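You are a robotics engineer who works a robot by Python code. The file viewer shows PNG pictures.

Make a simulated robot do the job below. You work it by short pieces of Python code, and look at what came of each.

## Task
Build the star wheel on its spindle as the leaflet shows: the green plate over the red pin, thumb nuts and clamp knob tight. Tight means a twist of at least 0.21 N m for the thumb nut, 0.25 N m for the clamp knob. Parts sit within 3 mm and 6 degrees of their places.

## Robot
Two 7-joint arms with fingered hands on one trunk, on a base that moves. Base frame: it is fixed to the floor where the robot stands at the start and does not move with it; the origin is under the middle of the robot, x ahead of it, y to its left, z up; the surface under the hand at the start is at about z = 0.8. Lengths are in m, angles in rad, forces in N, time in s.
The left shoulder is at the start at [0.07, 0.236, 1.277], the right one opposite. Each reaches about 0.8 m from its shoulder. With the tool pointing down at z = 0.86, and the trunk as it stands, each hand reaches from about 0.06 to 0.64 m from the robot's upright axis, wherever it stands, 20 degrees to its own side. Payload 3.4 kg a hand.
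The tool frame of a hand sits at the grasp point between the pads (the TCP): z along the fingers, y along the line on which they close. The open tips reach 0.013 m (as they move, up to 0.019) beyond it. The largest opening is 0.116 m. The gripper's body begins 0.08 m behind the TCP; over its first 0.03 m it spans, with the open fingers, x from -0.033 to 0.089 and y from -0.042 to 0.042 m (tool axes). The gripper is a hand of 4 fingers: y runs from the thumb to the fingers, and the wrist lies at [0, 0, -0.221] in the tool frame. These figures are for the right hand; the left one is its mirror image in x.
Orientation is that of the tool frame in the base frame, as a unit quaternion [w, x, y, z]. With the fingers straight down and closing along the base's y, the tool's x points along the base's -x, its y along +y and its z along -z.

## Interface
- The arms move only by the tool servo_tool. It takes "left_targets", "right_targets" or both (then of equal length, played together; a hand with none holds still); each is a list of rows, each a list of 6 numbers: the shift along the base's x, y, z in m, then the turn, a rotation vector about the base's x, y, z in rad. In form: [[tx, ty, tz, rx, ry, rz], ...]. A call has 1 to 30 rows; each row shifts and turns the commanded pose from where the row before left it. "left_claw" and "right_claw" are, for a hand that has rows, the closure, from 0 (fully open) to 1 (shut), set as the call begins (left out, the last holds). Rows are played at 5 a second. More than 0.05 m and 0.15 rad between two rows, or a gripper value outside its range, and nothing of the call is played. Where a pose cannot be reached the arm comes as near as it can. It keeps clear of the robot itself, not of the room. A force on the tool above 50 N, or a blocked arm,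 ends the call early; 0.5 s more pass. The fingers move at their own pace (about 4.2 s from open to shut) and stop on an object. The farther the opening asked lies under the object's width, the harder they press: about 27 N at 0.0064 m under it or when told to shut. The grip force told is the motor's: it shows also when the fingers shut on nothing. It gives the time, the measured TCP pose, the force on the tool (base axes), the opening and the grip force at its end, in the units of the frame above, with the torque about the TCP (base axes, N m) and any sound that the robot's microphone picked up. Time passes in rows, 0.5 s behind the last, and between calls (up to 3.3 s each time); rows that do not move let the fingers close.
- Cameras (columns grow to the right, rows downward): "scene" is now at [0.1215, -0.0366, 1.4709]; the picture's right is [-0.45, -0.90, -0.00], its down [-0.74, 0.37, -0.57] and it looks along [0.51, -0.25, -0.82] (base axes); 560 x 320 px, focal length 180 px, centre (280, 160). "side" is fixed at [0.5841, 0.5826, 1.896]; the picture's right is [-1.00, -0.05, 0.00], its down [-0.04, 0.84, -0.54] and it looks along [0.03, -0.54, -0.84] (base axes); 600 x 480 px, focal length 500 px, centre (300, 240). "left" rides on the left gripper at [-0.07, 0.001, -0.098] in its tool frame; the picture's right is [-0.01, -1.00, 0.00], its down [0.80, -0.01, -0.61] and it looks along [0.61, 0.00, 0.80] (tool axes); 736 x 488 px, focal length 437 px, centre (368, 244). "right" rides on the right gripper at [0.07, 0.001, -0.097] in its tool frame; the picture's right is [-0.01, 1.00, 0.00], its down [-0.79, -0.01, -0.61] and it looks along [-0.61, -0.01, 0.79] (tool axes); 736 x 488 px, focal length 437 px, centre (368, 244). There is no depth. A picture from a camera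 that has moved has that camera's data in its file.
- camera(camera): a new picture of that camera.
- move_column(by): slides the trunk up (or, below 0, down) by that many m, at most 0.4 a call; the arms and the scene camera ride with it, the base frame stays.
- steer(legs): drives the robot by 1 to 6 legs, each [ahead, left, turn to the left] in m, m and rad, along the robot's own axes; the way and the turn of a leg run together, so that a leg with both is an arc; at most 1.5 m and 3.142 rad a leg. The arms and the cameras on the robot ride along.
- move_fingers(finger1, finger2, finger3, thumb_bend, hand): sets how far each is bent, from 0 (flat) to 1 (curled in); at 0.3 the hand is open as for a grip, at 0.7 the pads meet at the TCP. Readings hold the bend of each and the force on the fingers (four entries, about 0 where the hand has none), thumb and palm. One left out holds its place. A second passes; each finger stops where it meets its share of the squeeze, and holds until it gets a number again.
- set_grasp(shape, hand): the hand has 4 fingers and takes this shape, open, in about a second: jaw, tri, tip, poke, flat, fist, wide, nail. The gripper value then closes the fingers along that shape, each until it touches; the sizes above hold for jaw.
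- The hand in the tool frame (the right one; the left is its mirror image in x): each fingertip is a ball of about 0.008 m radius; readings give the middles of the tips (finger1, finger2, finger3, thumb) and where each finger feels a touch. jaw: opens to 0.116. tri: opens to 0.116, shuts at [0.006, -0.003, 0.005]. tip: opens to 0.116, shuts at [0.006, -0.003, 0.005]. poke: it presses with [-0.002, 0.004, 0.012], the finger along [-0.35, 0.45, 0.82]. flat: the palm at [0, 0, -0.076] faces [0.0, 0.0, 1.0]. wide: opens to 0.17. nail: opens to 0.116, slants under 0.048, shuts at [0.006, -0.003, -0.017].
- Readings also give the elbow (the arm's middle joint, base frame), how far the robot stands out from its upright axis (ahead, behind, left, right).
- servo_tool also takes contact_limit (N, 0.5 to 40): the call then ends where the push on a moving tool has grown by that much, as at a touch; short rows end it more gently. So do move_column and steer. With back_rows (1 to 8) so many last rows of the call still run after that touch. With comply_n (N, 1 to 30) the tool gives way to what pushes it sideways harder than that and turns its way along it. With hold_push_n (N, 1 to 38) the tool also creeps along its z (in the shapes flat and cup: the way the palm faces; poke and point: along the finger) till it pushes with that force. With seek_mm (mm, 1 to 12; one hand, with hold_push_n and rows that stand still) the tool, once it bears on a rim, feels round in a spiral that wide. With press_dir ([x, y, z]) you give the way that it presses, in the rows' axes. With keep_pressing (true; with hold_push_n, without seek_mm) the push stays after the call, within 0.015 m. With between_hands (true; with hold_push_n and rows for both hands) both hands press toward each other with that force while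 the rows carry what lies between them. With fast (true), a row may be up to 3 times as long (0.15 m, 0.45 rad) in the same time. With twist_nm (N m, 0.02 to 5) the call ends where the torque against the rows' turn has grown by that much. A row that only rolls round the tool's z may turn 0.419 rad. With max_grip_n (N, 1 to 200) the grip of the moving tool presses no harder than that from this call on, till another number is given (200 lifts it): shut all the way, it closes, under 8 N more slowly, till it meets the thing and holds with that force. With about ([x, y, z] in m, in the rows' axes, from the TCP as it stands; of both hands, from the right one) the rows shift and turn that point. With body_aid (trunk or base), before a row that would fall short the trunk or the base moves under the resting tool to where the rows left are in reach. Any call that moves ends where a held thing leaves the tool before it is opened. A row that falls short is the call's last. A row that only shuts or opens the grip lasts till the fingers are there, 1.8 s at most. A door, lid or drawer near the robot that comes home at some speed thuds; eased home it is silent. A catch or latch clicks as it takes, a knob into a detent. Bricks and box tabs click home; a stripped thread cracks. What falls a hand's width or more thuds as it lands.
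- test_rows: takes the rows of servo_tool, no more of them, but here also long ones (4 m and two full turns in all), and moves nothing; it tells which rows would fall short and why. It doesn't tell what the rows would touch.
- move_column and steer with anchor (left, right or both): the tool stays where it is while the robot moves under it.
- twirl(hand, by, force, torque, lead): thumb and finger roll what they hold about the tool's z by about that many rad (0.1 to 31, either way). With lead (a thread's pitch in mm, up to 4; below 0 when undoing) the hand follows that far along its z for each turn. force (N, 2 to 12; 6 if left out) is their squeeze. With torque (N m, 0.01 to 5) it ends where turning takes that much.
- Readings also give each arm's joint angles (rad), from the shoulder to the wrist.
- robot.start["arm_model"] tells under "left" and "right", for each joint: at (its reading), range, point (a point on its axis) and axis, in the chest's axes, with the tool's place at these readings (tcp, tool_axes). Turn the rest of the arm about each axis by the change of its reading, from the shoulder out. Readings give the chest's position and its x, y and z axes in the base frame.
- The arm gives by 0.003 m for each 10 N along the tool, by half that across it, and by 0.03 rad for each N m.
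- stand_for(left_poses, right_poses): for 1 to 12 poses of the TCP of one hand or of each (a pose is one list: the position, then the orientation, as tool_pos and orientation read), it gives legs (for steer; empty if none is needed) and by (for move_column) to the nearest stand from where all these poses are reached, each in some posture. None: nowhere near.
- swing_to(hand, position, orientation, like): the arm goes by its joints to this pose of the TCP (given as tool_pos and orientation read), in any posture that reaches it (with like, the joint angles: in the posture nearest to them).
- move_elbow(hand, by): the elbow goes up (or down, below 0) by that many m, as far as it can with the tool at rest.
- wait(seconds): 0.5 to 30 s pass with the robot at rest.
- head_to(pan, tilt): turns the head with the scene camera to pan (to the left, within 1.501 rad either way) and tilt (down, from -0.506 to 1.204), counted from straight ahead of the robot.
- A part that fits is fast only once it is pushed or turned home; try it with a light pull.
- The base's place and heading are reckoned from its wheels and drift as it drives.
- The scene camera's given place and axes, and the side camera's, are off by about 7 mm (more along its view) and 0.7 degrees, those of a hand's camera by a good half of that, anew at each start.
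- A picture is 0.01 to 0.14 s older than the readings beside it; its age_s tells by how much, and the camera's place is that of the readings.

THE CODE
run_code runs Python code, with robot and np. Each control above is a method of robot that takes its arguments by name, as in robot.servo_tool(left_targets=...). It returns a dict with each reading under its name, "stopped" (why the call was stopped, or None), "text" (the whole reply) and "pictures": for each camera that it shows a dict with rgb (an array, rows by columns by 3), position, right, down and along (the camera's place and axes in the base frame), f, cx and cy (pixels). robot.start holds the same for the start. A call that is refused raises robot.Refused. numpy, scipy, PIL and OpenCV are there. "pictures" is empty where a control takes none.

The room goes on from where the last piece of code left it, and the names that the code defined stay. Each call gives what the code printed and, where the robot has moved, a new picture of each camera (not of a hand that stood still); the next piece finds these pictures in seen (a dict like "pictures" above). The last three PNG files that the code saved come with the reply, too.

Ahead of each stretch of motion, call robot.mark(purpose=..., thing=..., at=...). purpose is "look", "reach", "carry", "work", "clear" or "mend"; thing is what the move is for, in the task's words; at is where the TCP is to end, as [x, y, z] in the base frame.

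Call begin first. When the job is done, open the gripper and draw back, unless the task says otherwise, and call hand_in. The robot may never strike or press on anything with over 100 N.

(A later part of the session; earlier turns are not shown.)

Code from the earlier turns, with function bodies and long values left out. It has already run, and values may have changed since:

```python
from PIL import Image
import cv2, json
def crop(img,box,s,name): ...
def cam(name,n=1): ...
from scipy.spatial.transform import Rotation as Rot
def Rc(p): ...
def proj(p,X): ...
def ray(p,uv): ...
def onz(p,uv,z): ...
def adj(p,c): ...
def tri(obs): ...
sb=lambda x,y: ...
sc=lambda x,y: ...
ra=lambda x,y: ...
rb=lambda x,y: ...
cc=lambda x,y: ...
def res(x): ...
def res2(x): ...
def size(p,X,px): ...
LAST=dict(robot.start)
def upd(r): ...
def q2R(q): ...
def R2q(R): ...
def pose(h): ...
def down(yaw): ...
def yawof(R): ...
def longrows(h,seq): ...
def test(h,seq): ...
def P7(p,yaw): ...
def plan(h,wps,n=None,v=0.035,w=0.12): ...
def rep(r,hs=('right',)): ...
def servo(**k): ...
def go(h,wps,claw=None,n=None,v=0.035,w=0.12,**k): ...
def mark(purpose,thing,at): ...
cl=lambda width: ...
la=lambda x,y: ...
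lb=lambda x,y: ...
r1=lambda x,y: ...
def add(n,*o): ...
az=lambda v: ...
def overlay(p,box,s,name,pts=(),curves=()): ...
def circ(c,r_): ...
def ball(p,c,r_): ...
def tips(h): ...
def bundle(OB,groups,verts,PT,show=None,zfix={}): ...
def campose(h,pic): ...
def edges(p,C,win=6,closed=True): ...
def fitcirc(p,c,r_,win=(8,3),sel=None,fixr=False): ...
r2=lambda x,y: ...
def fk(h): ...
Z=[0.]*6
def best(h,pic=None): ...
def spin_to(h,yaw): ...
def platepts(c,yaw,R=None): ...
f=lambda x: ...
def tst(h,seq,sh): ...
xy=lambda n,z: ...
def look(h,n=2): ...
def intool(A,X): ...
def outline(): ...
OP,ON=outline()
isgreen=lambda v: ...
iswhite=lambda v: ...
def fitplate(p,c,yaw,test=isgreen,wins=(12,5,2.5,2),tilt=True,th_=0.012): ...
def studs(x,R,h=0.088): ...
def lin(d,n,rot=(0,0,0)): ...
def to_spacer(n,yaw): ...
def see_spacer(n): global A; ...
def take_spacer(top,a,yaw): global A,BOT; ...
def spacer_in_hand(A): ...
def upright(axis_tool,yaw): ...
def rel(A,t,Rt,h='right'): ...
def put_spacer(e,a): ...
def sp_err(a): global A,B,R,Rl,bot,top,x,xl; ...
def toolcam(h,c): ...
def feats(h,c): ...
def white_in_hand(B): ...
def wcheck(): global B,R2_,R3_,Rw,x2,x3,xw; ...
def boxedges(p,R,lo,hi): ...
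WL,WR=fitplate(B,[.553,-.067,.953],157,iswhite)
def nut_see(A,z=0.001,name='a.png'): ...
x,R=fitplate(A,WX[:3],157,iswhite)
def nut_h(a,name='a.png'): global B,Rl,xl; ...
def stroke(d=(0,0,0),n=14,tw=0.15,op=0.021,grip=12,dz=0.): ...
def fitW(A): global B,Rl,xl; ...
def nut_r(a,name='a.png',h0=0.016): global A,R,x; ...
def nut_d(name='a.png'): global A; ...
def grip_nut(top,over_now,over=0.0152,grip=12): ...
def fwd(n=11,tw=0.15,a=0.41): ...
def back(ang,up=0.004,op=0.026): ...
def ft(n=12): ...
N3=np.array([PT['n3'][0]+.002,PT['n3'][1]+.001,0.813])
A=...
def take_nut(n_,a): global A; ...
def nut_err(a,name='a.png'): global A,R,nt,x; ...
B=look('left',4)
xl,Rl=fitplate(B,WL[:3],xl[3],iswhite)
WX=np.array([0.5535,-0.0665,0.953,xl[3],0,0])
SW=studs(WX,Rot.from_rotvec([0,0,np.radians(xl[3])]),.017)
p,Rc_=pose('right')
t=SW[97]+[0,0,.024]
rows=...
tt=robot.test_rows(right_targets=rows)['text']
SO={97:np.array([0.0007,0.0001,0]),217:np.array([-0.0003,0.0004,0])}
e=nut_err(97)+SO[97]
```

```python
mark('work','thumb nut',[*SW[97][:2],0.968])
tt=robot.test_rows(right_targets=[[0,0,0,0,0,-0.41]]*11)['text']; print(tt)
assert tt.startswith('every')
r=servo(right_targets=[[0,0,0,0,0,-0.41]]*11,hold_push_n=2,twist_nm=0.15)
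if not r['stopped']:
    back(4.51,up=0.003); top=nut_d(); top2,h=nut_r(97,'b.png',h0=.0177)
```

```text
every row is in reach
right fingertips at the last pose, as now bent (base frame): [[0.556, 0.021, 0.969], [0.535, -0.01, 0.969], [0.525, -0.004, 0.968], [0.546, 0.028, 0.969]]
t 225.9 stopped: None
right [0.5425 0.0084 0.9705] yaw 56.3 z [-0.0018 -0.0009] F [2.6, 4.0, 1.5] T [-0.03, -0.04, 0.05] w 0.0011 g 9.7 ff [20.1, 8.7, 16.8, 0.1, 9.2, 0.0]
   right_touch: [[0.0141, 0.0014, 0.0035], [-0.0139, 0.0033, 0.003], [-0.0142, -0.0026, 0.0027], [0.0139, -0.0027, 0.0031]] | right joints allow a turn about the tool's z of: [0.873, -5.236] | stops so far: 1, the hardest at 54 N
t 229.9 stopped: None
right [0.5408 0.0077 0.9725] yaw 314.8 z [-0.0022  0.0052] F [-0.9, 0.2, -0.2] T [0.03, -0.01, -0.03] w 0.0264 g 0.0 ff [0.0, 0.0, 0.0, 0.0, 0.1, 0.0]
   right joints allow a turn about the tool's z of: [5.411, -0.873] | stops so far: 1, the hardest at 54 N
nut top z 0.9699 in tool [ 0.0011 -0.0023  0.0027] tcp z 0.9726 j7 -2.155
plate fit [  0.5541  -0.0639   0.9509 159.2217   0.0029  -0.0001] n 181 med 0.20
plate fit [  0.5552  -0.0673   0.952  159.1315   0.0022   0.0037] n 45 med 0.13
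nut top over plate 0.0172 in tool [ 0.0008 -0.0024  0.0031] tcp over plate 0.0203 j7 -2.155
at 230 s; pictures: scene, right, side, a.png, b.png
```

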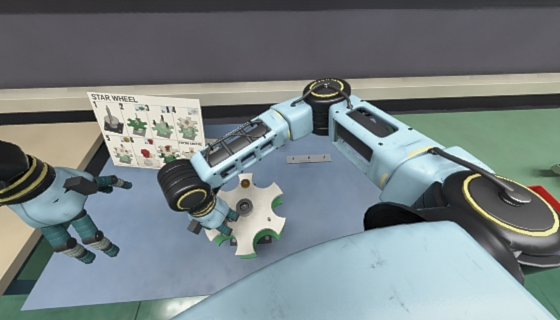

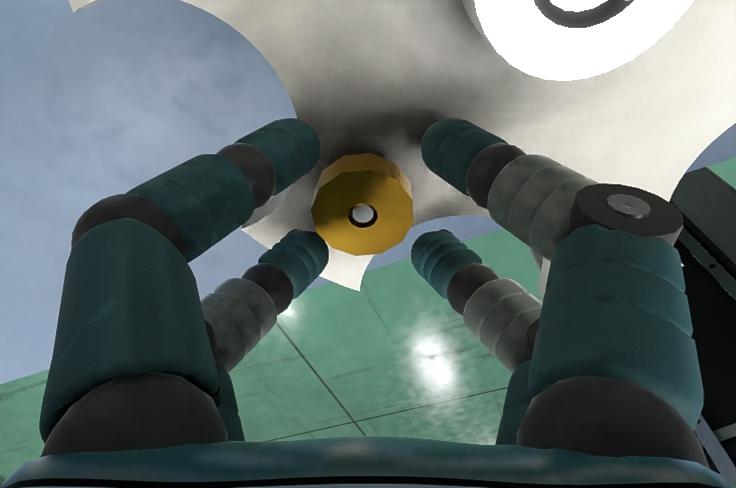

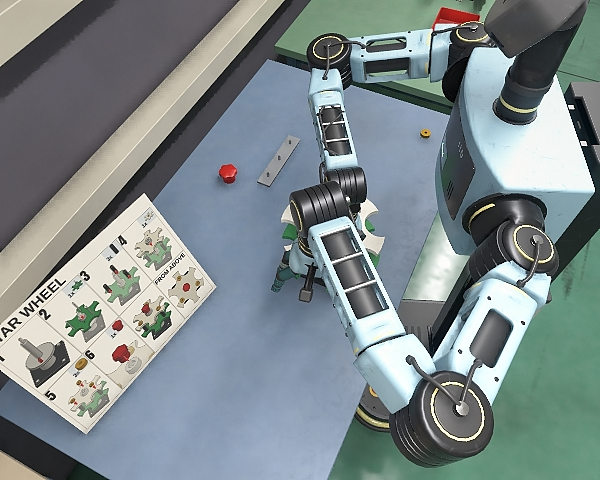

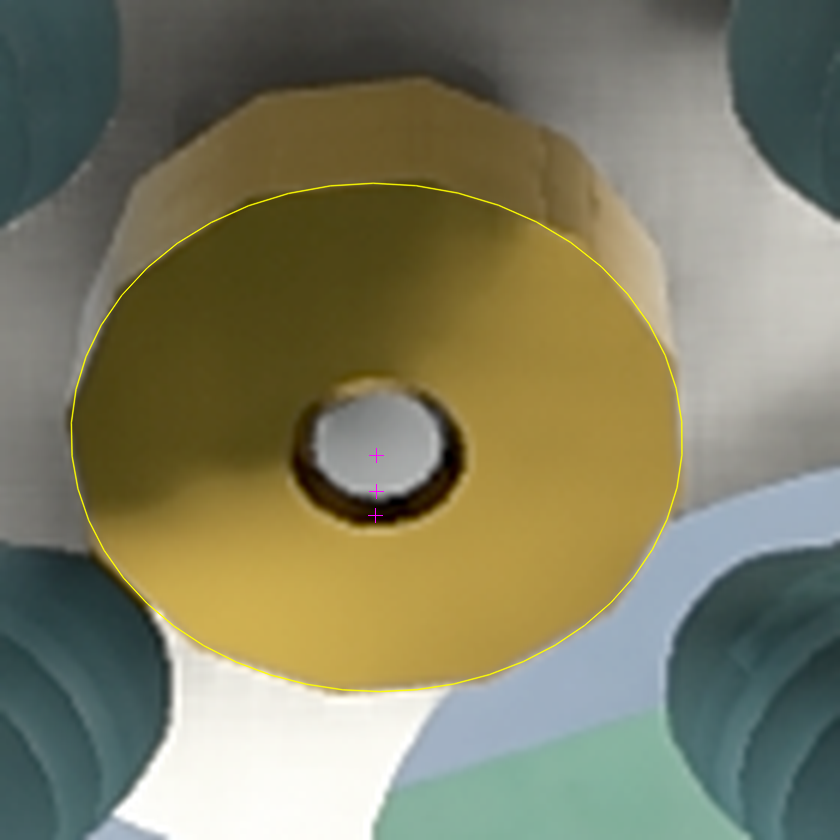

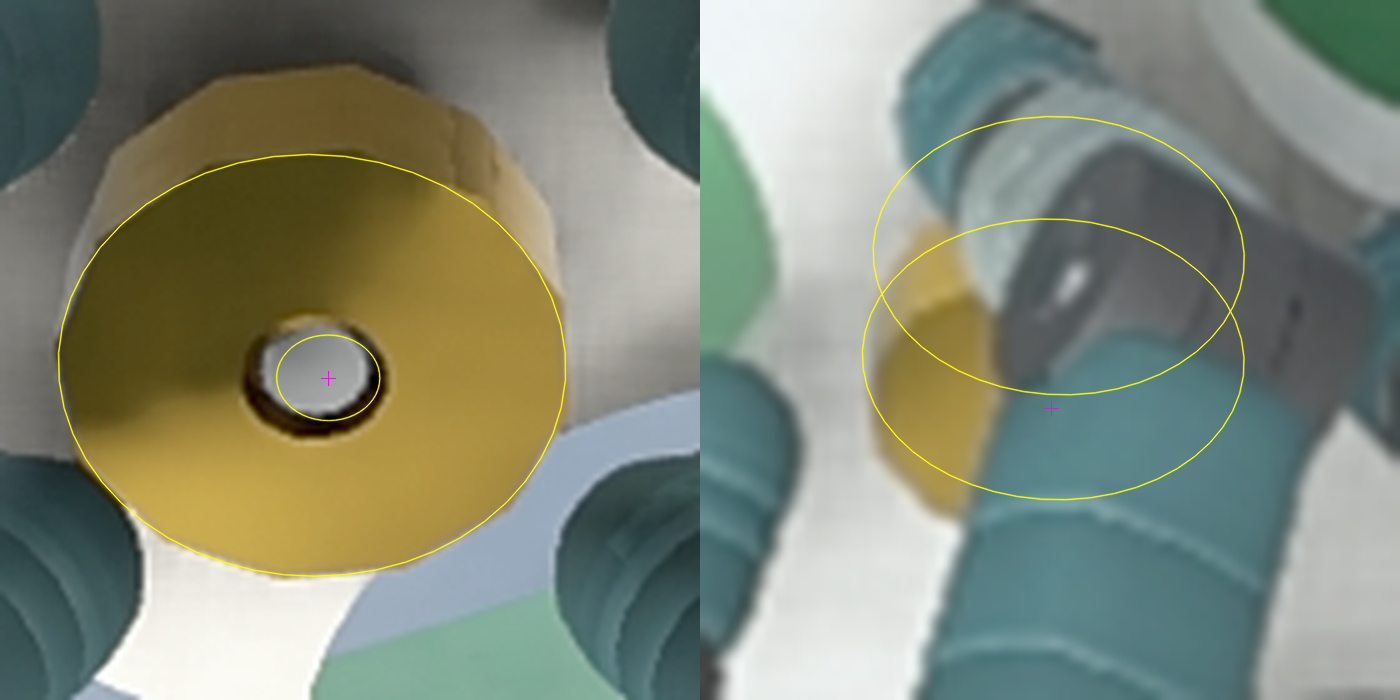

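```python
def run_down(a,hh,n):
    global top
    for i in range(n):
        q=intool(A,top); assert np.abs(q[:2]).max()<0.0045 and -0.001<q[2]<0.01
        over=hh+q[2]; print('--- h',hh,'over',over)
        grip_nut(top-A['tR'].apply([0.001,0,0]),over,over=max(0.016,hh))
        r=fwd(11,0.15,0.415)
        if r['stopped'] or r['right_ft_torque'][2]>0.11: return r
        hh-=0.0009
        back(11*.415,up=0.003); top=nut_d()
    return r
r=run_down(97,0.0178,5)
```

```text
--- h 0.0178 over 0.020476531768809696
t 231.5 stopped: None
right [0.5414 0.0083 0.968 ] yaw 314.8 z [-0.0063  0.0005] F [-1.6, -0.2, 0.0] T [-0.03, 0.04, 0.02] w 0.0 g 8.6 ff [9.2, 10.8, 9.0, 0.1, 9.1, 0.0]
   left_mean force: [-0.06, 0.0, 0.31] | right_mean force: [-0.49, 0.65, 0.29] | right_touch: [[0.0138, 0.001, 0.004], [-0.0139, 0.0025, 0.0034], [-0.0142, -0.0056, 0.0031], [0.0136, -0.0013, 0.0041]] | right joints allow a turn about the tool's z of: [5.411, -0.873] | stops so far: 1, the hardest at 54 N
t 234.4 stopped: None
right [0.5442 0.0077 0.9689] yaw 53.2 z [0.0009 0.0027] F [0.5, -2.2, -0.3] T [0.01, -0.01, 0.02] w 0.0 g 12.4 ff [16.3, 11.0, 11.1, 0.0, 0.0, 0.0]
   right_touch: [[0.0153, 0.0012, 0.0037], [-0.0141, 0.0016, 0.0045], [-0.0137, -0.0043, 0.0033], -] | right joints allow a turn about the tool's z of: [0.873, -5.411] | stops so far: 1, the hardest at 54 N
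turned 4.565587483185938
t 238.4 stopped: None
right [0.5441 0.0105 0.9743] yaw 315.3 z [-0.0037  0.0015] F [0.0, -0.6, 0.3] T [0.02, 0.0, 0.02] w 0.0266 g 0.1 ff [0.0, 0.1, 0.0, 0.0, 0.0, 0.0]
   right joints allow a turn about the tool's z of: [5.411, -0.873] | stops so far: 1, the hardest at 54 N
nut top z 0.9700 in tool [0.0008 0.0009 0.0045] tcp z 0.9745 j7 -2.161
--- h 0.0169 over 0.02141484601476418
t 240.0 stopped: None
right [0.5428 0.0085 0.968 ] yaw 315.2 z [-0.0037  0.0015] F [-0.3, 0.1, 0.7] T [0.0, -0.02, 0.05] w 0.0007 g 8.6 ff [7.1, 5.2, 5.6, 0.1, 7.1, 0.0]
   left_mean force: [-0.1, 0.04, -0.04] | right_mean force: [0.15, 0.13, 0.36] | right_touch: [[0.0147, 0.0029, 0.0035], [-0.0134, 0.0044, 0.0035], [-0.013, -0.0049, 0.0028], [0.0157, -0.0024, 0.0041]] | right joints allow a turn about the tool's z of: [5.411, -0.873] | stops so far: 1, the hardest at 54 N
t 242.9 stopped: None
right [0.541  0.0096 0.9672] yaw 53.2 z [0.0036 0.0018] F [2.3, 1.9, 0.6] T [0.03, -0.02, 0.04] w 0.0001 g 12.7 ff [14.6, 9.2, 9.2, 0.0, 17.0, 0.0]
   right_touch: [[0.0155, 0.0033, 0.0041], [-0.0151, 0.0032, 0.0024], [-0.0145, -0.0033, 0.0033], [0.0153, -0.0016, 0.0054]] | right joints allow a turn about the tool's z of: [0.873, -5.411] | stops so far: 1, the hardest at 54 N
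turned 4.571901474890278
t 246.7 stopped: None
right [0.5424 0.0086 0.9718] yaw 314.8 z [-0.0034 -0.0029] F [0.4, 0.1, 0.1] T [0.0, 0.02, -0.01] w 0.0264 g 0.1 ff [0.1, 0.1, 0.0, 0.0, 0.1, 0.1]
   right joints allow a turn about the tool's z of: [5.411, -0.873] | stops so far: 1, the hardest at 54 N
nut top z 0.9691 in tool [ 0.0009 -0.0015  0.0042] tcp z 0.9734 j7 -2.15
--- h 0.015999999999999997 over 0.020206414233093845
t 248.5 stopped: None
right [0.5429 0.0085 0.9666] yaw 315.0 z [-0.0011  0.0026] F [1.7, 1.0, -0.9] T [0.01, -0.02, 0.02] w 0.0025 g 8.9 ff [6.4, 6.2, 6.4, 0.1, 7.6, 0.1]
   left_mean force: [-0.13, -0.09, 0.05] | right_mean force: [0.68, 0.65, 0.81] | right_touch: [[0.0153, 0.0041, 0.0031], [-0.0147, 0.0036, 0.0024], [-0.0143, -0.004, 0.003], [0.0148, -0.0019, 0.0044]] | right joints allow a turn about the tool's z of: [5.411, -0.873] | stops so far: 1, the hardest at 54 N
t 251.4 stopped: None
right [0.5434 0.0088 0.9663] yaw 53.5 z [-0.0045  0.0045] F [-1.3, -1.3, 0.1] T [0.02, -0.02, 0.07] w 0.0009 g 11.3 ff [9.9, 9.7, 8.0, 0.0, 13.0, 0.0]
   right_touch: [[0.0161, 0.0029, 0.0043], [-0.0145, 0.003, 0.0036], [-0.0154, -0.0033, 0.0034], [0.0164, -0.0022, 0.006]] | right joints allow a turn about the tool's z of: [0.873, -5.411] | stops so far: 1, the hardest at 54 N
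turned 4.563742414211026
t 255.3 stopped: None
right [0.5435 0.0093 0.9711] yaw 315.0 z [0.0015 0.0037] F [0.3, 1.0, -0.2] T [0.0, 0.0, -0.01] w 0.0263 g 0.0 ff [0.0, 0.0, 0.0, 0.0, 0.0, 0.0]
   right joints allow a turn about the tool's z of: [5.411, -0.873] | stops so far: 1, the hardest at 54 N
nut top z 0.9682 in tool [0.0024 0.0006 0.0036] tcp z 0.9719 j7 -2.154
--- h 0.015099999999999997 over 0.018748301139834438
t 256.8 stopped: None
right [0.5439 0.0081 0.968 ] yaw 315.0 z [0.0026 0.0011] F [-1.3, 1.0, 0.6] T [0.01, 0.0, 0.0] w 0.0011 g 12.2 ff [1.4, 2.1, 1.9, 0.1, 1.0, 0.1]
   left_mean force: [0.17, 0.1, 0.01] | right_mean force: [-0.21, -0.07, 1.38] | right_touch: [[0.0128, 0.0053, 0.0049], [-0.0135, 0.0055, 0.0052], [-0.0139, -0.0088, 0.0046], [0.0139, -0.0044, 0.0052]] | right joints allow a turn about the tool's z of: [5.411, -0.873] | stops so far: 1, the hardest at 54 N
t 259.7 stopped: None
right [0.544  0.0088 0.9661] yaw 53.3 z [-0.0045 -0.    ] F [1.7, 1.3, 0.5] T [0.05, -0.06, 0.06] w 0.0005 g 12.1 ff [14.9, 10.6, 9.0, 0.0, 16.1, 0.1]
   right_touch: [[0.0157, 0.0027, 0.0037], [-0.0148, 0.0029, 0.0038], [-0.0151, -0.0029, 0.0027], [0.0161, -0.0019, 0.0044]] | right joints allow a turn about the tool's z of: [0.873, -5.411] | stops so far: 1, the hardest at 54 N
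turned 4.566416883263037
t 263.5 stopped: None
right [0.5441 0.0092 0.9713] yaw 315.0 z [-0.0015 -0.0037] F [0.1, -0.1, -0.1] T [0.04, 0.01, -0.01] w 0.0256 g 0.0 ff [0.0, 0.1, 0.1, 0.0, 0.1, 0.0]
   right joints allow a turn about the tool's z of: [5.411, -0.873] | stops so far: 1, the hardest at 54 N
nut top z 0.9670 in tool [0.0018 0.0006 0.0048] tcp z 0.9718 j7 -2.154
--- h 0.014199999999999997 over 0.01896171558944837
t 265.1 stopped: None
right [0.5441 0.0094 0.9682] yaw 315.0 z [0.0034 0.0029] F [-0.6, 0.3, -0.7] T [-0.01, -0.03, 0.05] w 0.0015 g 8.3 ff [8.9, 7.2, 9.0, 0.0, 8.8, 0.0]
   left_mean force: [0.02, 0.23, 0.16] | right_mean force: [0.02, 0.36, 1.5] | right_touch: [[0.0149, 0.0028, 0.0025], [-0.0142, 0.0042, 0.0042], [-0.0136, -0.0053, 0.003], [0.016, -0.0018, 0.0037]] | right joints allow a turn about the tool's z of: [5.411, -0.873] | stops so far: 1, the hardest at 54 N
t 267.4 stopped: stopped in row 10 (right hand): the torque grew by the amount asked; the commanded pose is now the measured one
right [0.544  0.0093 0.9678] yaw 136.2 z [-0.0026 -0.0011] F [0.9, 1.9, 0.1] T [0.03, 0.02, -0.07] w 0.0006 g 12.0 ff [22.9, 21.9, 0.0, 0.0, 0.1, 0.0]
   right_touch: [[0.0145, 0.0034, 0.0033], [-0.0159, 0.0029, 0.0035], -, -] | right joints allow a turn about the tool's z of: [2.269, -3.84] | stops so far: 1, the hardest at 54 N | stopped in row 10 (right hand): the torque grew by the amount asked; the commanded pose is now the measured one
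turned 3.1200573535695337
at 267 s; pictures: scene, right, side, a.png
```

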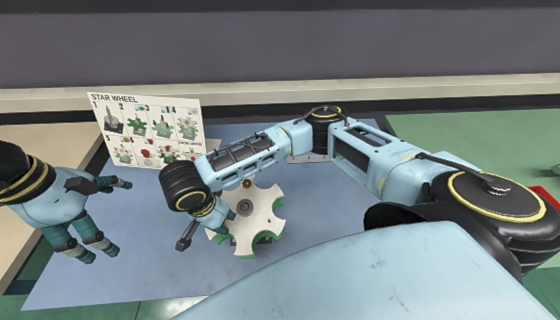

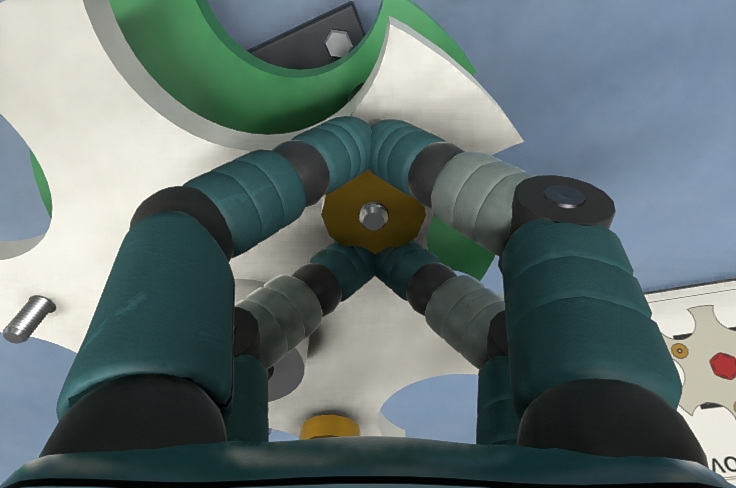

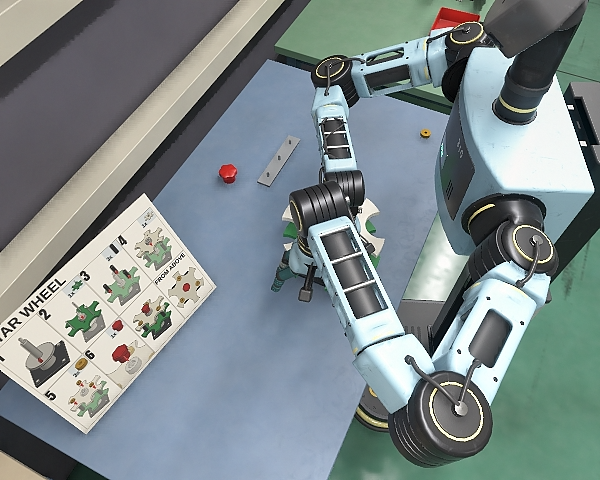

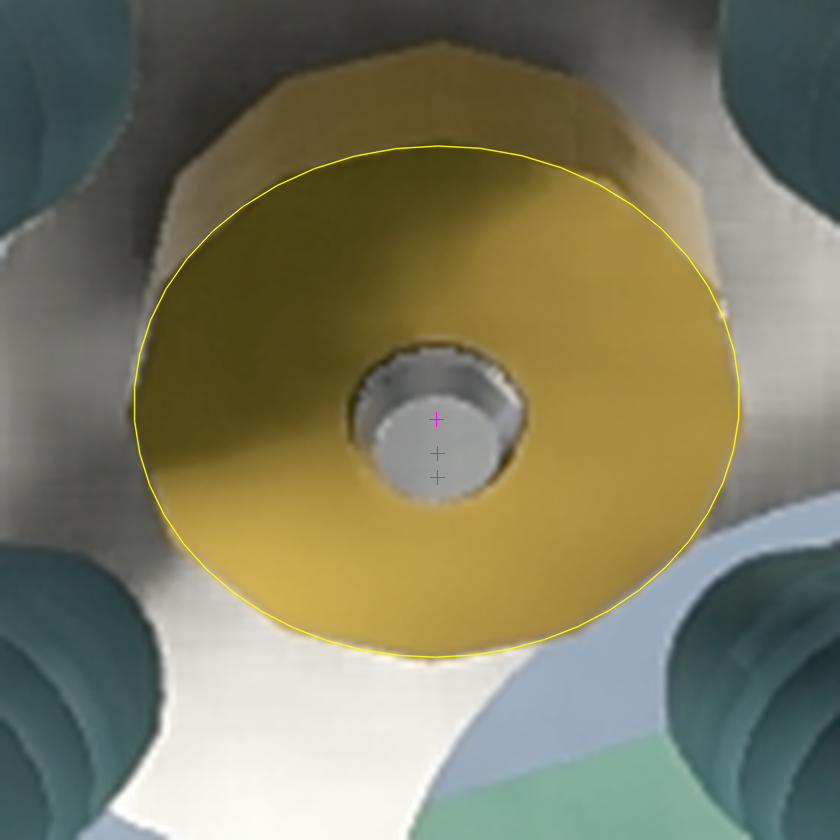

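```python
def tighten(goal=0.31,maxn=8,k=1.7):
    T=LAST['right_ft_torque'][2]
    for i in range(maxn):
        a=float(np.clip((goal+0.04-T)/k,0.04,0.2))
        r=servo(right_targets=[[0,0,0,0,0,-a/2]]*2,twist_nm=max(0.15,goal+0.17-T))
        T=r['right_ft_torque'][2]
        if T>=goal or r['stopped'] or LAST['right_joint angles'][6]>2.8: break
    return r
r=tighten()
top2,h=nut_r(97,'b.png',h0=.0137)
```

```text
t 268.4 stopped: None
right [0.5435 0.0094 0.9679] yaw 126.1 z [0. 0.] F [1.8, 1.0, 0.1] T [-0.05, -0.04, 0.2] w 0.0 g 12.0 ff [38.3, 0.1, 0.0, 0.1, 0.1, 0.1]
   right_touch: [[0.015, 0.0048, 0.0024], -, -, -] | right joints allow a turn about the tool's z of: [2.094, -4.014] | stops so far: 1, the hardest at 54 N
t 269.2 stopped: None
right [0.5438 0.0072 0.9682] yaw 121.3 z [ 0.0025 -0.0037] F [1.4, 1.3, 0.9] T [-0.01, -0.04, 0.26] w 0.0 g 11.8 ff [32.9, 0.0, 0.1, 0.0, 0.1, 0.0]
   right_touch: [[0.0157, 0.003, 0.0024], -, -, -] | right joints allow a turn about the tool's z of: [1.92, -4.189] | stops so far: 1, the hardest at 54 N
t 269.9 stopped: None
right [0.5439 0.0072 0.9683] yaw 118.3 z [ 0.0004 -0.0072] F [2.0, 0.9, -0.5] T [-0.08, -0.04, 0.28] w 0.0 g 12.4 ff [45.4, 0.1, 41.4, 0.0, 0.0, 0.0]
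   right_touch: [[0.0149, 0.0038, 0.0017], -, [-0.0141, -0.0006, 0.0016], -] | right joints allow a turn about the tool's z of: [1.92, -4.189] | stops so far: 1, the hardest at 54 N
t 270.6 stopped: None
right [0.544  0.0073 0.9684] yaw 116.1 z [-0.0021 -0.0034] F [3.6, 2.1, -0.1] T [-0.11, -0.06, 0.38] w 0.0 g 12.2 ff [58.5, 0.0, 54.4, 0.1, 0.0, 0.0]
   right_touch: [[0.0151, 0.0046, 0.0021], -, [-0.0149, -0.0013, 0.002], -] | right joints allow a turn about the tool's z of: [1.92, -4.363] | stops so far: 1, the hardest at 54 N
plate fit [  0.5527  -0.0645   0.952  156.4184   0.0001   0.0003] n 156 med 0.20
plate fit [  0.5498  -0.0681   0.9532 156.0006  -0.0045   0.0014] n 96 med 0.28
nut top over plate 0.0135 in tool [0.0023 0.0015 0.0024] tcp over plate 0.0159 j7 1.243
at 271 s; pictures: scene, right, side, b.png
```

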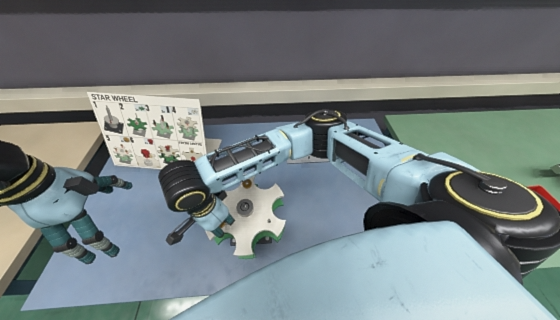

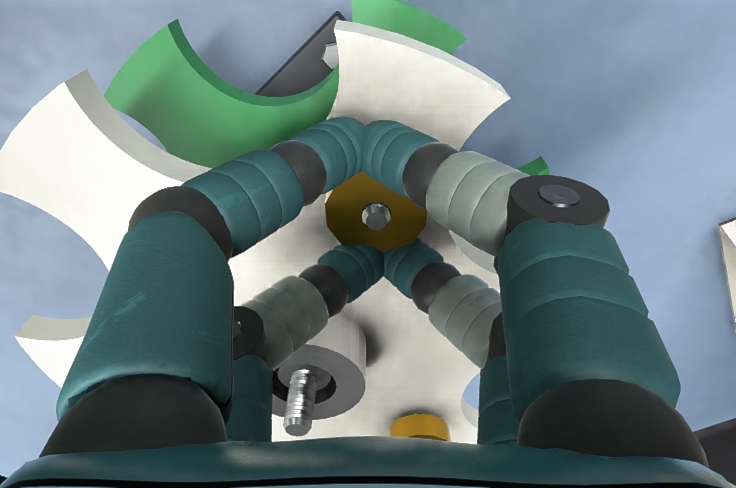

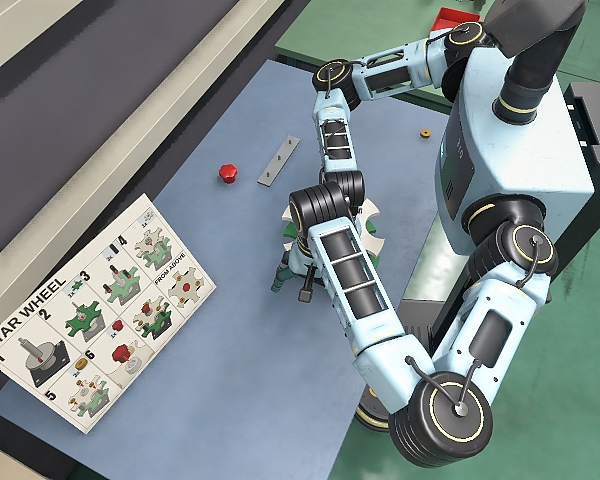

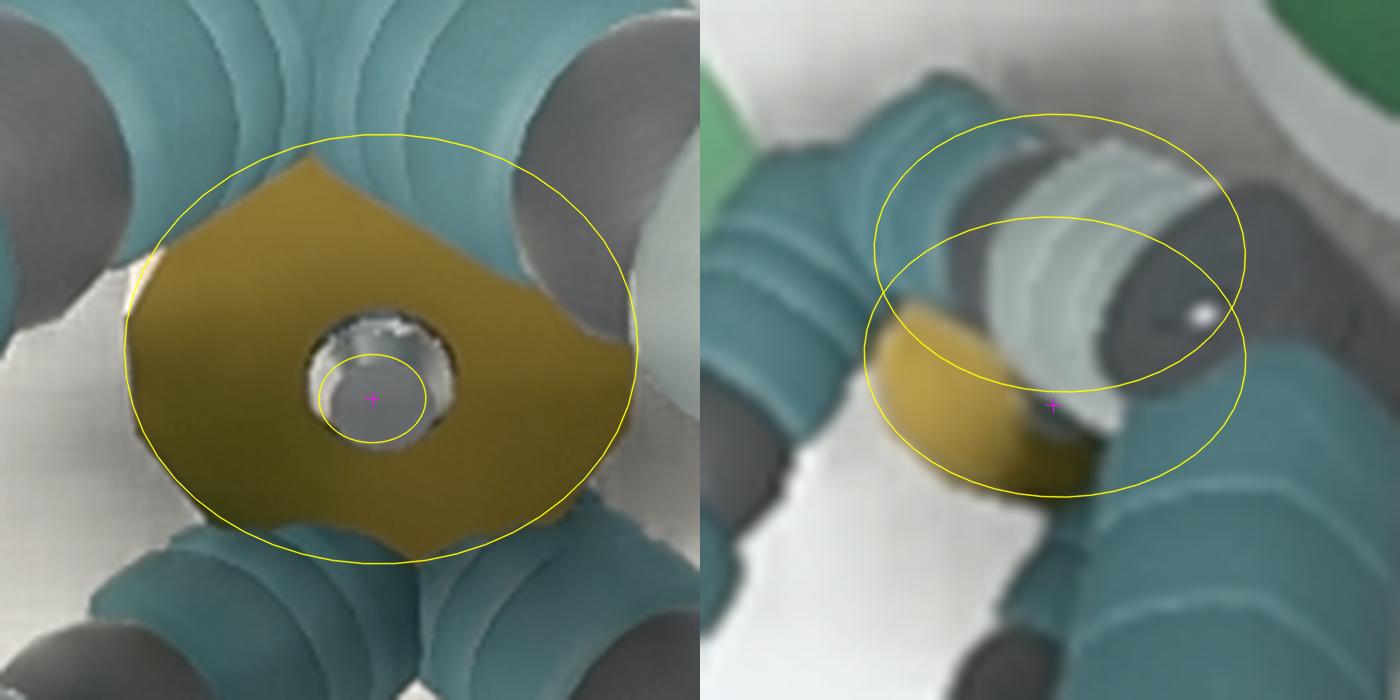

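```python
crop(A['rgb'],(375,400,465,450),12,'c.png')
p,Rc_=pose('right')
mark('clear','thumb nut',[p[0],p[1],1.02])
servo(right_targets=[Z],right_claw=cl(0.03))
mark('reach','thumb nut',N3+[0,0,.002])
p,Rc_=pose('right')
rows=plan('right',[(p+[0,0,.055],Rc_),([0.60,-0.27,1.0],130),([0.49,-0.53,0.9],140),(N3+[0.02,-0.01,.05],145),(N3+[0,0,.027],145)],n=30)
print(len(rows),np.abs(rows).max(0))
tt=robot.test_rows(right_targets=rows[:29]+[list(np.sum(rows[29:]+[[0,0,-.03,0,0,0]],0))])['text']; print(tt)
if tt.startswith('every'):
    r=servo(right_targets=rows)
    A=look('right',4); o=fitcirc(A,N3,.0147,(16,8,3)); n_=A['position']+(o[0]-A['position'])*(.5+.5*.0147/o[1]); print(o,n_,intool(A,n_),r['right_joint angles'])
    overlay(A,(280,90,460,290),4,'a.png',[n_],[circ(n_,.0147)]);
```

```text
t 272.0 stopped: None
right [0.5424 0.0073 0.9671] yaw 115.4 z [-0.0055 -0.0012] F [-0.6, -0.6, -0.7] T [0.01, -0.02, 0.0] w 0.0317 g 0.0 ff [0.0, 0.0, 0.0, 0.0, 0.0, 0.0]
   left_mean force: [0.07, -0.13, 0.18] | right_mean force: [-0.35, 0.5, -0.94] | right joints allow a turn about the tool's z of: [1.92, -4.363] | stops so far: 1, the hardest at 54 N
30 [0.0373 0.0418 0.0256 0.0002 0.0006 0.029 ]
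every row is in reach
right fingertips at the last pose, as now bent (base frame): [[0.271, -0.496, 0.806], [0.302, -0.518, 0.807], [0.274, -0.557, 0.806], [0.244, -0.535, 0.805]]
t 279.1 stopped: None
right [ 0.2741 -0.5264  0.841 ] yaw 144.8 z [0.0043 0.007 ] F [-0.1, 0.1, -0.1] T [-0.05, 0.0, -0.01] w 0.0312 g 0.0 ff [0.0, 0.1, 0.1, 0.0, 0.0, 0.0]
   right joints allow a turn about the tool's z of: [4.189, -5.061] | stops so far: 1, the hardest at 54 N
(array([ 0.2703, -0.5263,  0.813 ]), np.float64(0.014521408629474451), np.float64(0.1128623650467047)) [ 0.2707 -0.5265  0.8122] [0.0005 0.0008 0.0293] [0.911, 2.227, -2.231, 2.142, 1.141, -0.363, -0.911]
at 279 s; pictures: scene, right, side, c.png, a.png
```

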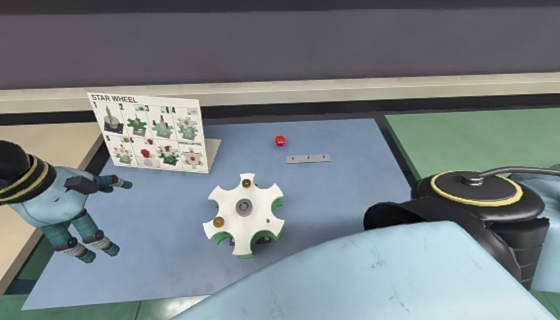

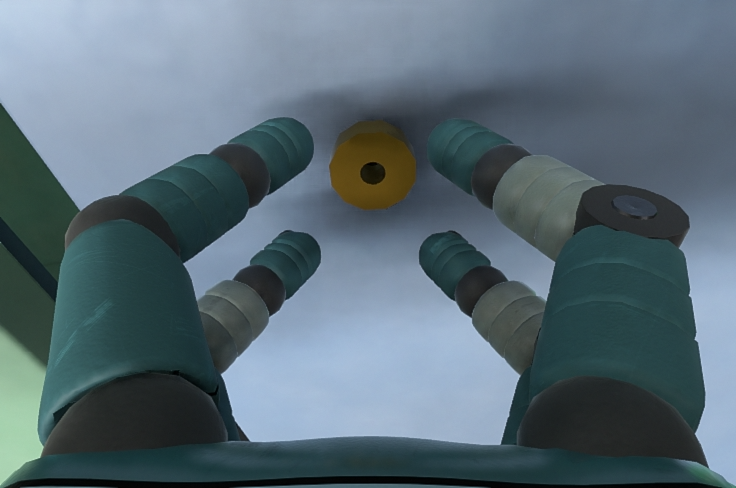

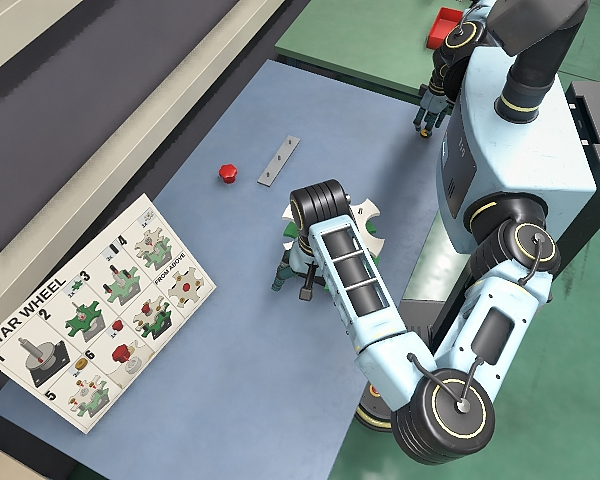

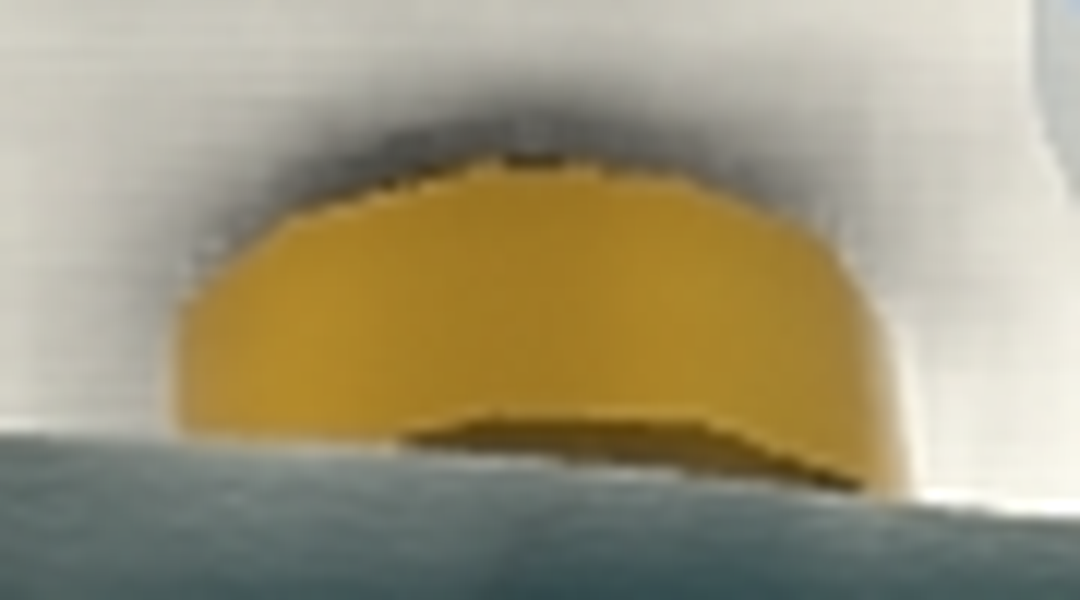

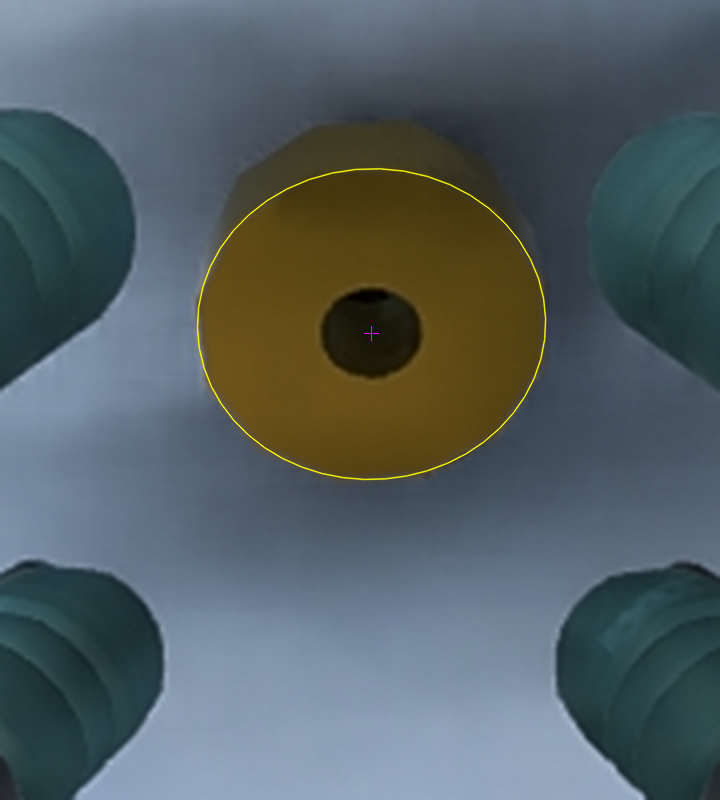

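```python
B=look('left',4); xl,Rl=fitplate(B,WL[:3],xl[3],iswhite)
overlay(B,(240,210,520,430),4,'c.png',list(studs(xl,Rl,.017).values()))
WX=np.array([0.5535,-0.067,0.953,xl[3],0,0]); SW=studs(WX,Rot.from_rotvec([0,0,np.radians(xl[3])]),.017)
take_nut(n_,217)
p,Rc_=pose('right'); t=SW[217]+[0,0,.022]
rows=plan('right',[(p+[.02,-.01,.04],spin_to('right',150)),([0.49,-0.53,0.91],spin_to('right',200)),([0.59,-0.32,1.0],spin_to('right',255)),(t+[.015,-.012,.018],spin_to('right',310)),(t,spin_to('right',315))],n=30)
print(np.abs(rows).max(0))
print(robot.test_rows(right_targets=rows)['text'])
cmp_=[list(np.sum(rows[i:i+2],0)) for i in range(0,30,2)]
print(robot.test_rows(right_targets=cmp_+[[0,0,-.022,0,0,0]]+[[0,0,0,0,0,-.415]]*11)['text'])
```

```text
plate fit [  0.5536  -0.0643   0.9519 156.0303   0.0011  -0.0027] n 246 med 0.20
t 281.2 stopped: stopped in row 5 (right hand): the force on the tool changed by as much as was asked; the commanded pose now lies on the row's line, as far along as the tool got
right [ 0.2739 -0.5251  0.8136] yaw 144.8 z [0.0037 0.0051] F [-0.5, -0.9, 0.9] T [0.0, 0.04, -0.02] w 0.0313 g 0.1 ff [0.0, 0.0, 0.0, 0.0, 0.0, 0.0]
   right joints allow a turn about the tool's z of: [4.189, -5.061] | stops so far: 1, the hardest at 54 N | stopped in row 5 (right hand): the force on the tool changed by as much as was asked; the commanded pose now lies on the row's line, as far along as the tool got
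nut top z 0.8133 in tool [ 0.0001 -0.0002  0.0019] tcp z 0.8153 j7 -0.799
t 283.8 stopped: None
right [ 0.2741 -0.5256  0.8132] yaw 144.8 z [0.0037 0.0051] F [0.0, 0.2, -0.7] T [-0.02, 0.01, -0.01] w 0.0033 g 7.3 ff [0.0, 5.1, 5.0, 0.0, 0.0, 0.1]
   left_mean force: [0.11, -0.34, -0.2] | right_mean force: [-0.21, 0.01, -0.23] | right_touch: [-, [-0.0144, 0.0081, 0.0035], [-0.0153, -0.0045, 0.004], -] | right joints allow a turn about the tool's z of: [4.189, -5.061] | stops so far: 1, the hardest at 54 N
[[0.0186, 0.0061, 0.0037], [-0.0192, 0.0129, 0.0039], [-0.0187, -0.0097, 0.0041], [0.0185, -0.0061, 0.0038]]
Traceback (most recent call last):
  File "code84", line 5, in <module>
    take_nut(n_,217)
    ~~~~~~~~^^^^^^^^
  File "code76", line 10, in take_nut
    assert sorted(r['right_finger forces'])[-3]>3
           ^^^^^^^^^^^^^^^^^^^^^^^^^^^^^^^^^^^^^^
AssertionError
at 284 s; pictures: scene, right, side, c.png, a.png
```

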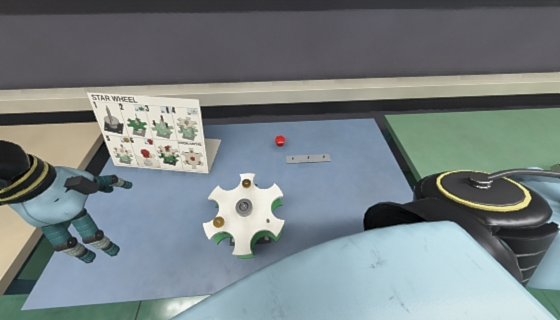

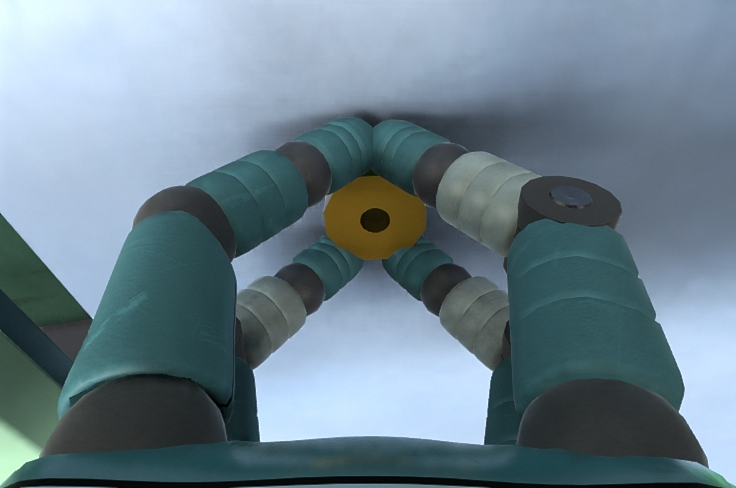

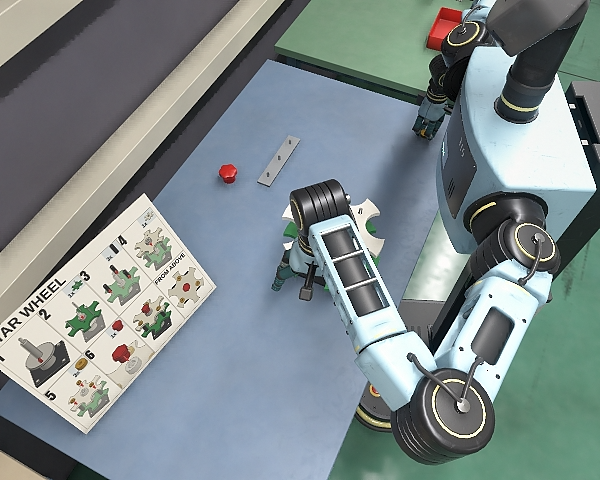

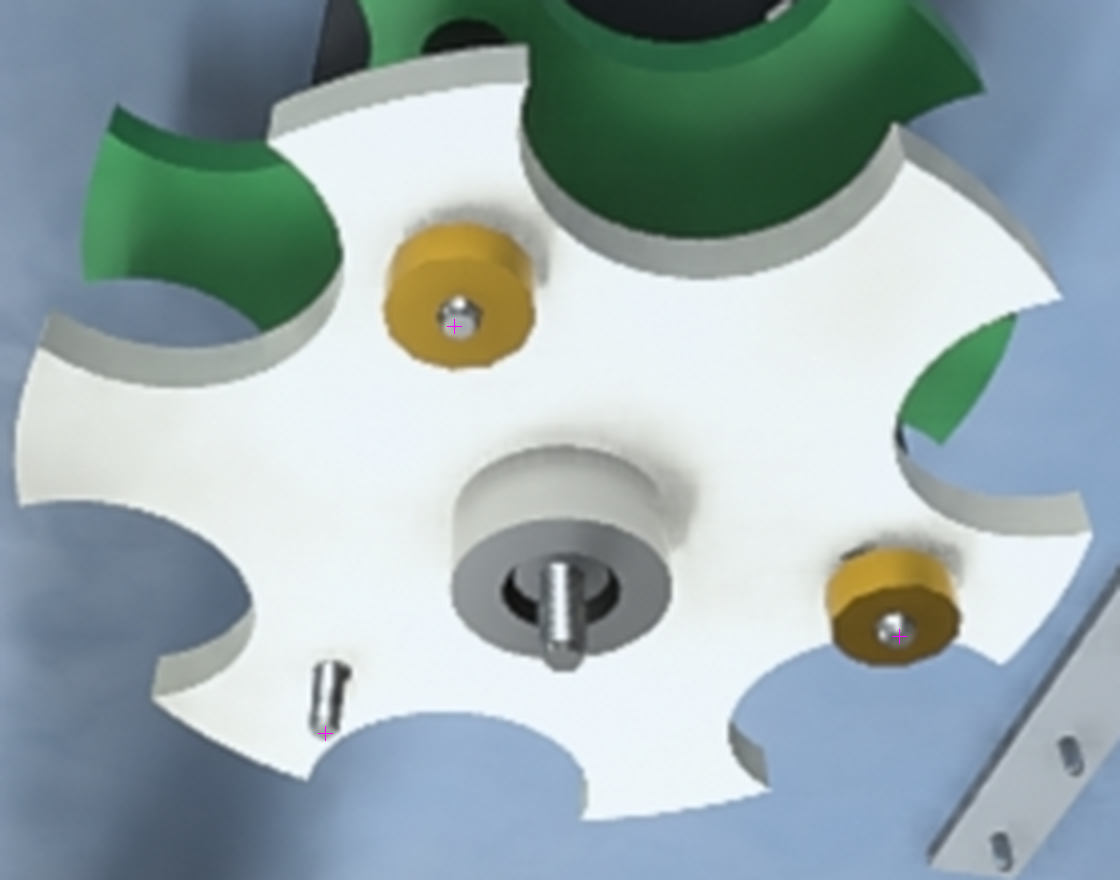

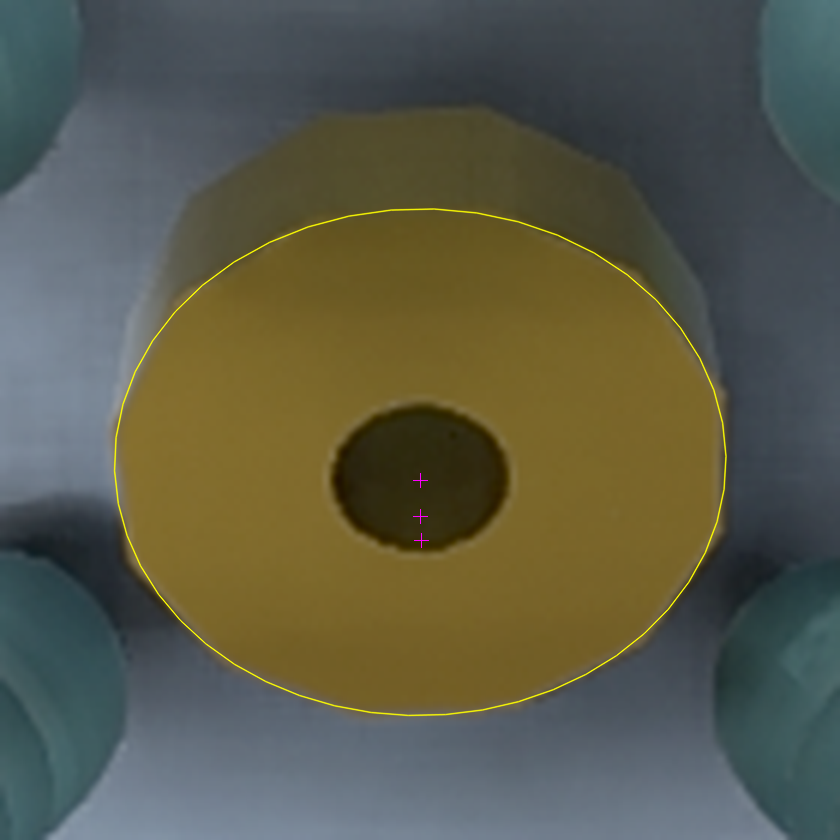

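```python
r=servo(right_targets=[Z]*2,right_claw=1.0,max_grip_n=18); print(r['right_fingertips'])
```

```text
t 284.5 stopped: None
right [ 0.2741 -0.5256  0.8132] yaw 144.8 z [0.0037 0.0051] F [-0.2, 0.1, -0.7] T [0.0, -0.01, -0.01] w 0.0027 g 12.6 ff [0.0, 8.6, 9.2, 0.1, 0.1, 0.1]
   left_mean force: [0.13, -0.26, 0.1] | right_mean force: [0.11, -0.32, -0.04] | right_touch: [-, [-0.0142, 0.0074, 0.0028], [-0.013, -0.0049, 0.0029], -] | right joints allow a turn about the tool's z of: [4.189, -5.061] | stops so far: 1, the hardest at 54 N
[[0.0189, 0.0065, 0.0039], [-0.0184, 0.0107, 0.0027], [-0.0193, -0.0089, 0.0034], [0.019, -0.0055, 0.0031]]
at 285 s; pictures: scene, side
```

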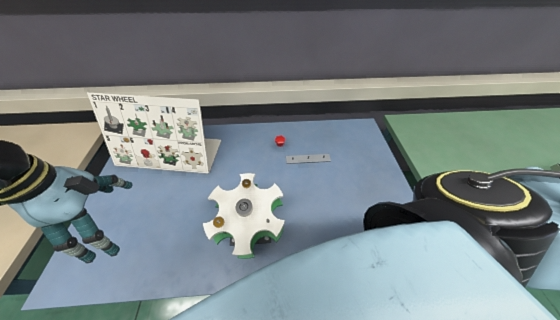

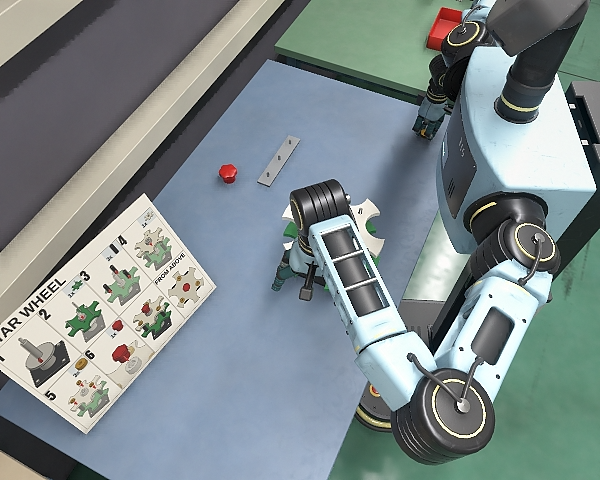

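```python
A=look('right',3); nt=fitcirc(A,A['tp']+A['tR'].apply([0.001,0,.0015]),.0042,(10,5,2))[0]; print(intool(A,nt)); A0_=A
mark('carry','thumb nut',SW[217]+[0,0,.004])
r=servo(right_targets=[[0,0,.004,0,0,0],[0,0,.006,0,0,0]]); print(r['right_fingertips'])
A=look('right',3); nt=fitcirc(A,A['tp']+A['tR'].apply([0.001,0,.0015]),.0042,(10,5,2))[0]; print(intool(A,nt))
gm=lambda im:np.clip((im/255.)**.7*255,0,255).astype(np.uint8)
Image.fromarray(np.hstack([cv2.resize(gm(q['rgb'])[140:290,300:450],None,fx=4.5,fy=4.5,interpolation=cv2.INTER_CUBIC) for q in (A0_,A)])).save('a.png')
p,Rc_=pose('right'); t=SW[217]+[0,0,.022]
rows=plan('right',[(p+[.02,-.01,.04],spin_to('right',150)),([0.49,-0.53,0.91],spin_to('right',200)),([0.59,-0.32,1.0],spin_to('right',255)),(t+[.015,-.012,.018],spin_to('right',310)),(t,spin_to('right',315))],n=30)
print(np.abs(rows).max(0))
print(robot.test_rows(right_targets=rows)['text'])
cmp_=[list(np.sum(rows[i:i+2],0)) for i in range(0,30,2)]
print(robot.test_rows(right_targets=cmp_+[[0,0,-.022,0,0,0]]+[[0,0,0,0,0,-.415]]*11)['text'])
```

```text
[0.0003 0.0014 0.0015]
t 285.5 stopped: None
right [ 0.2746 -0.5268  0.8232] yaw 144.8 z [0.0037 0.0051] F [0.4, -0.2, 0.5] T [-0.04, -0.01, 0.0] w 0.0029 g 12.3 ff [0.1, 8.7, 9.5, 0.0, 0.0, 0.0]
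   right_touch: [-, [-0.0142, 0.007, 0.0038], [-0.014, -0.0047, 0.0045], -] | right joints allow a turn about the tool's z of: [4.189, -5.061] | stops so far: 1, the hardest at 54 N
[[0.0189, 0.0065, 0.0039], [-0.0184, 0.0107, 0.0027], [-0.0188, -0.0087, 0.0038], [0.019, -0.0055, 0.0031]]
[0.0004 0.0015 0.0015]
[0.0294 0.0321 0.0187 0.     0.     0.1126]
every row is in reach
right fingertips at the last pose, as now bent (base frame): [[0.499, -0.131, 0.99], [0.469, -0.107, 0.99], [0.483, -0.093, 0.989], [0.507, -0.123, 0.99]]
every row is in reach
right fingertips at the last pose, as now bent (base frame): [[0.506, -0.101, 0.968], [0.487, -0.135, 0.968], [0.471, -0.123, 0.967], [0.497, -0.095, 0.968]]
at 286 s; pictures: scene, right, side, a.png
```

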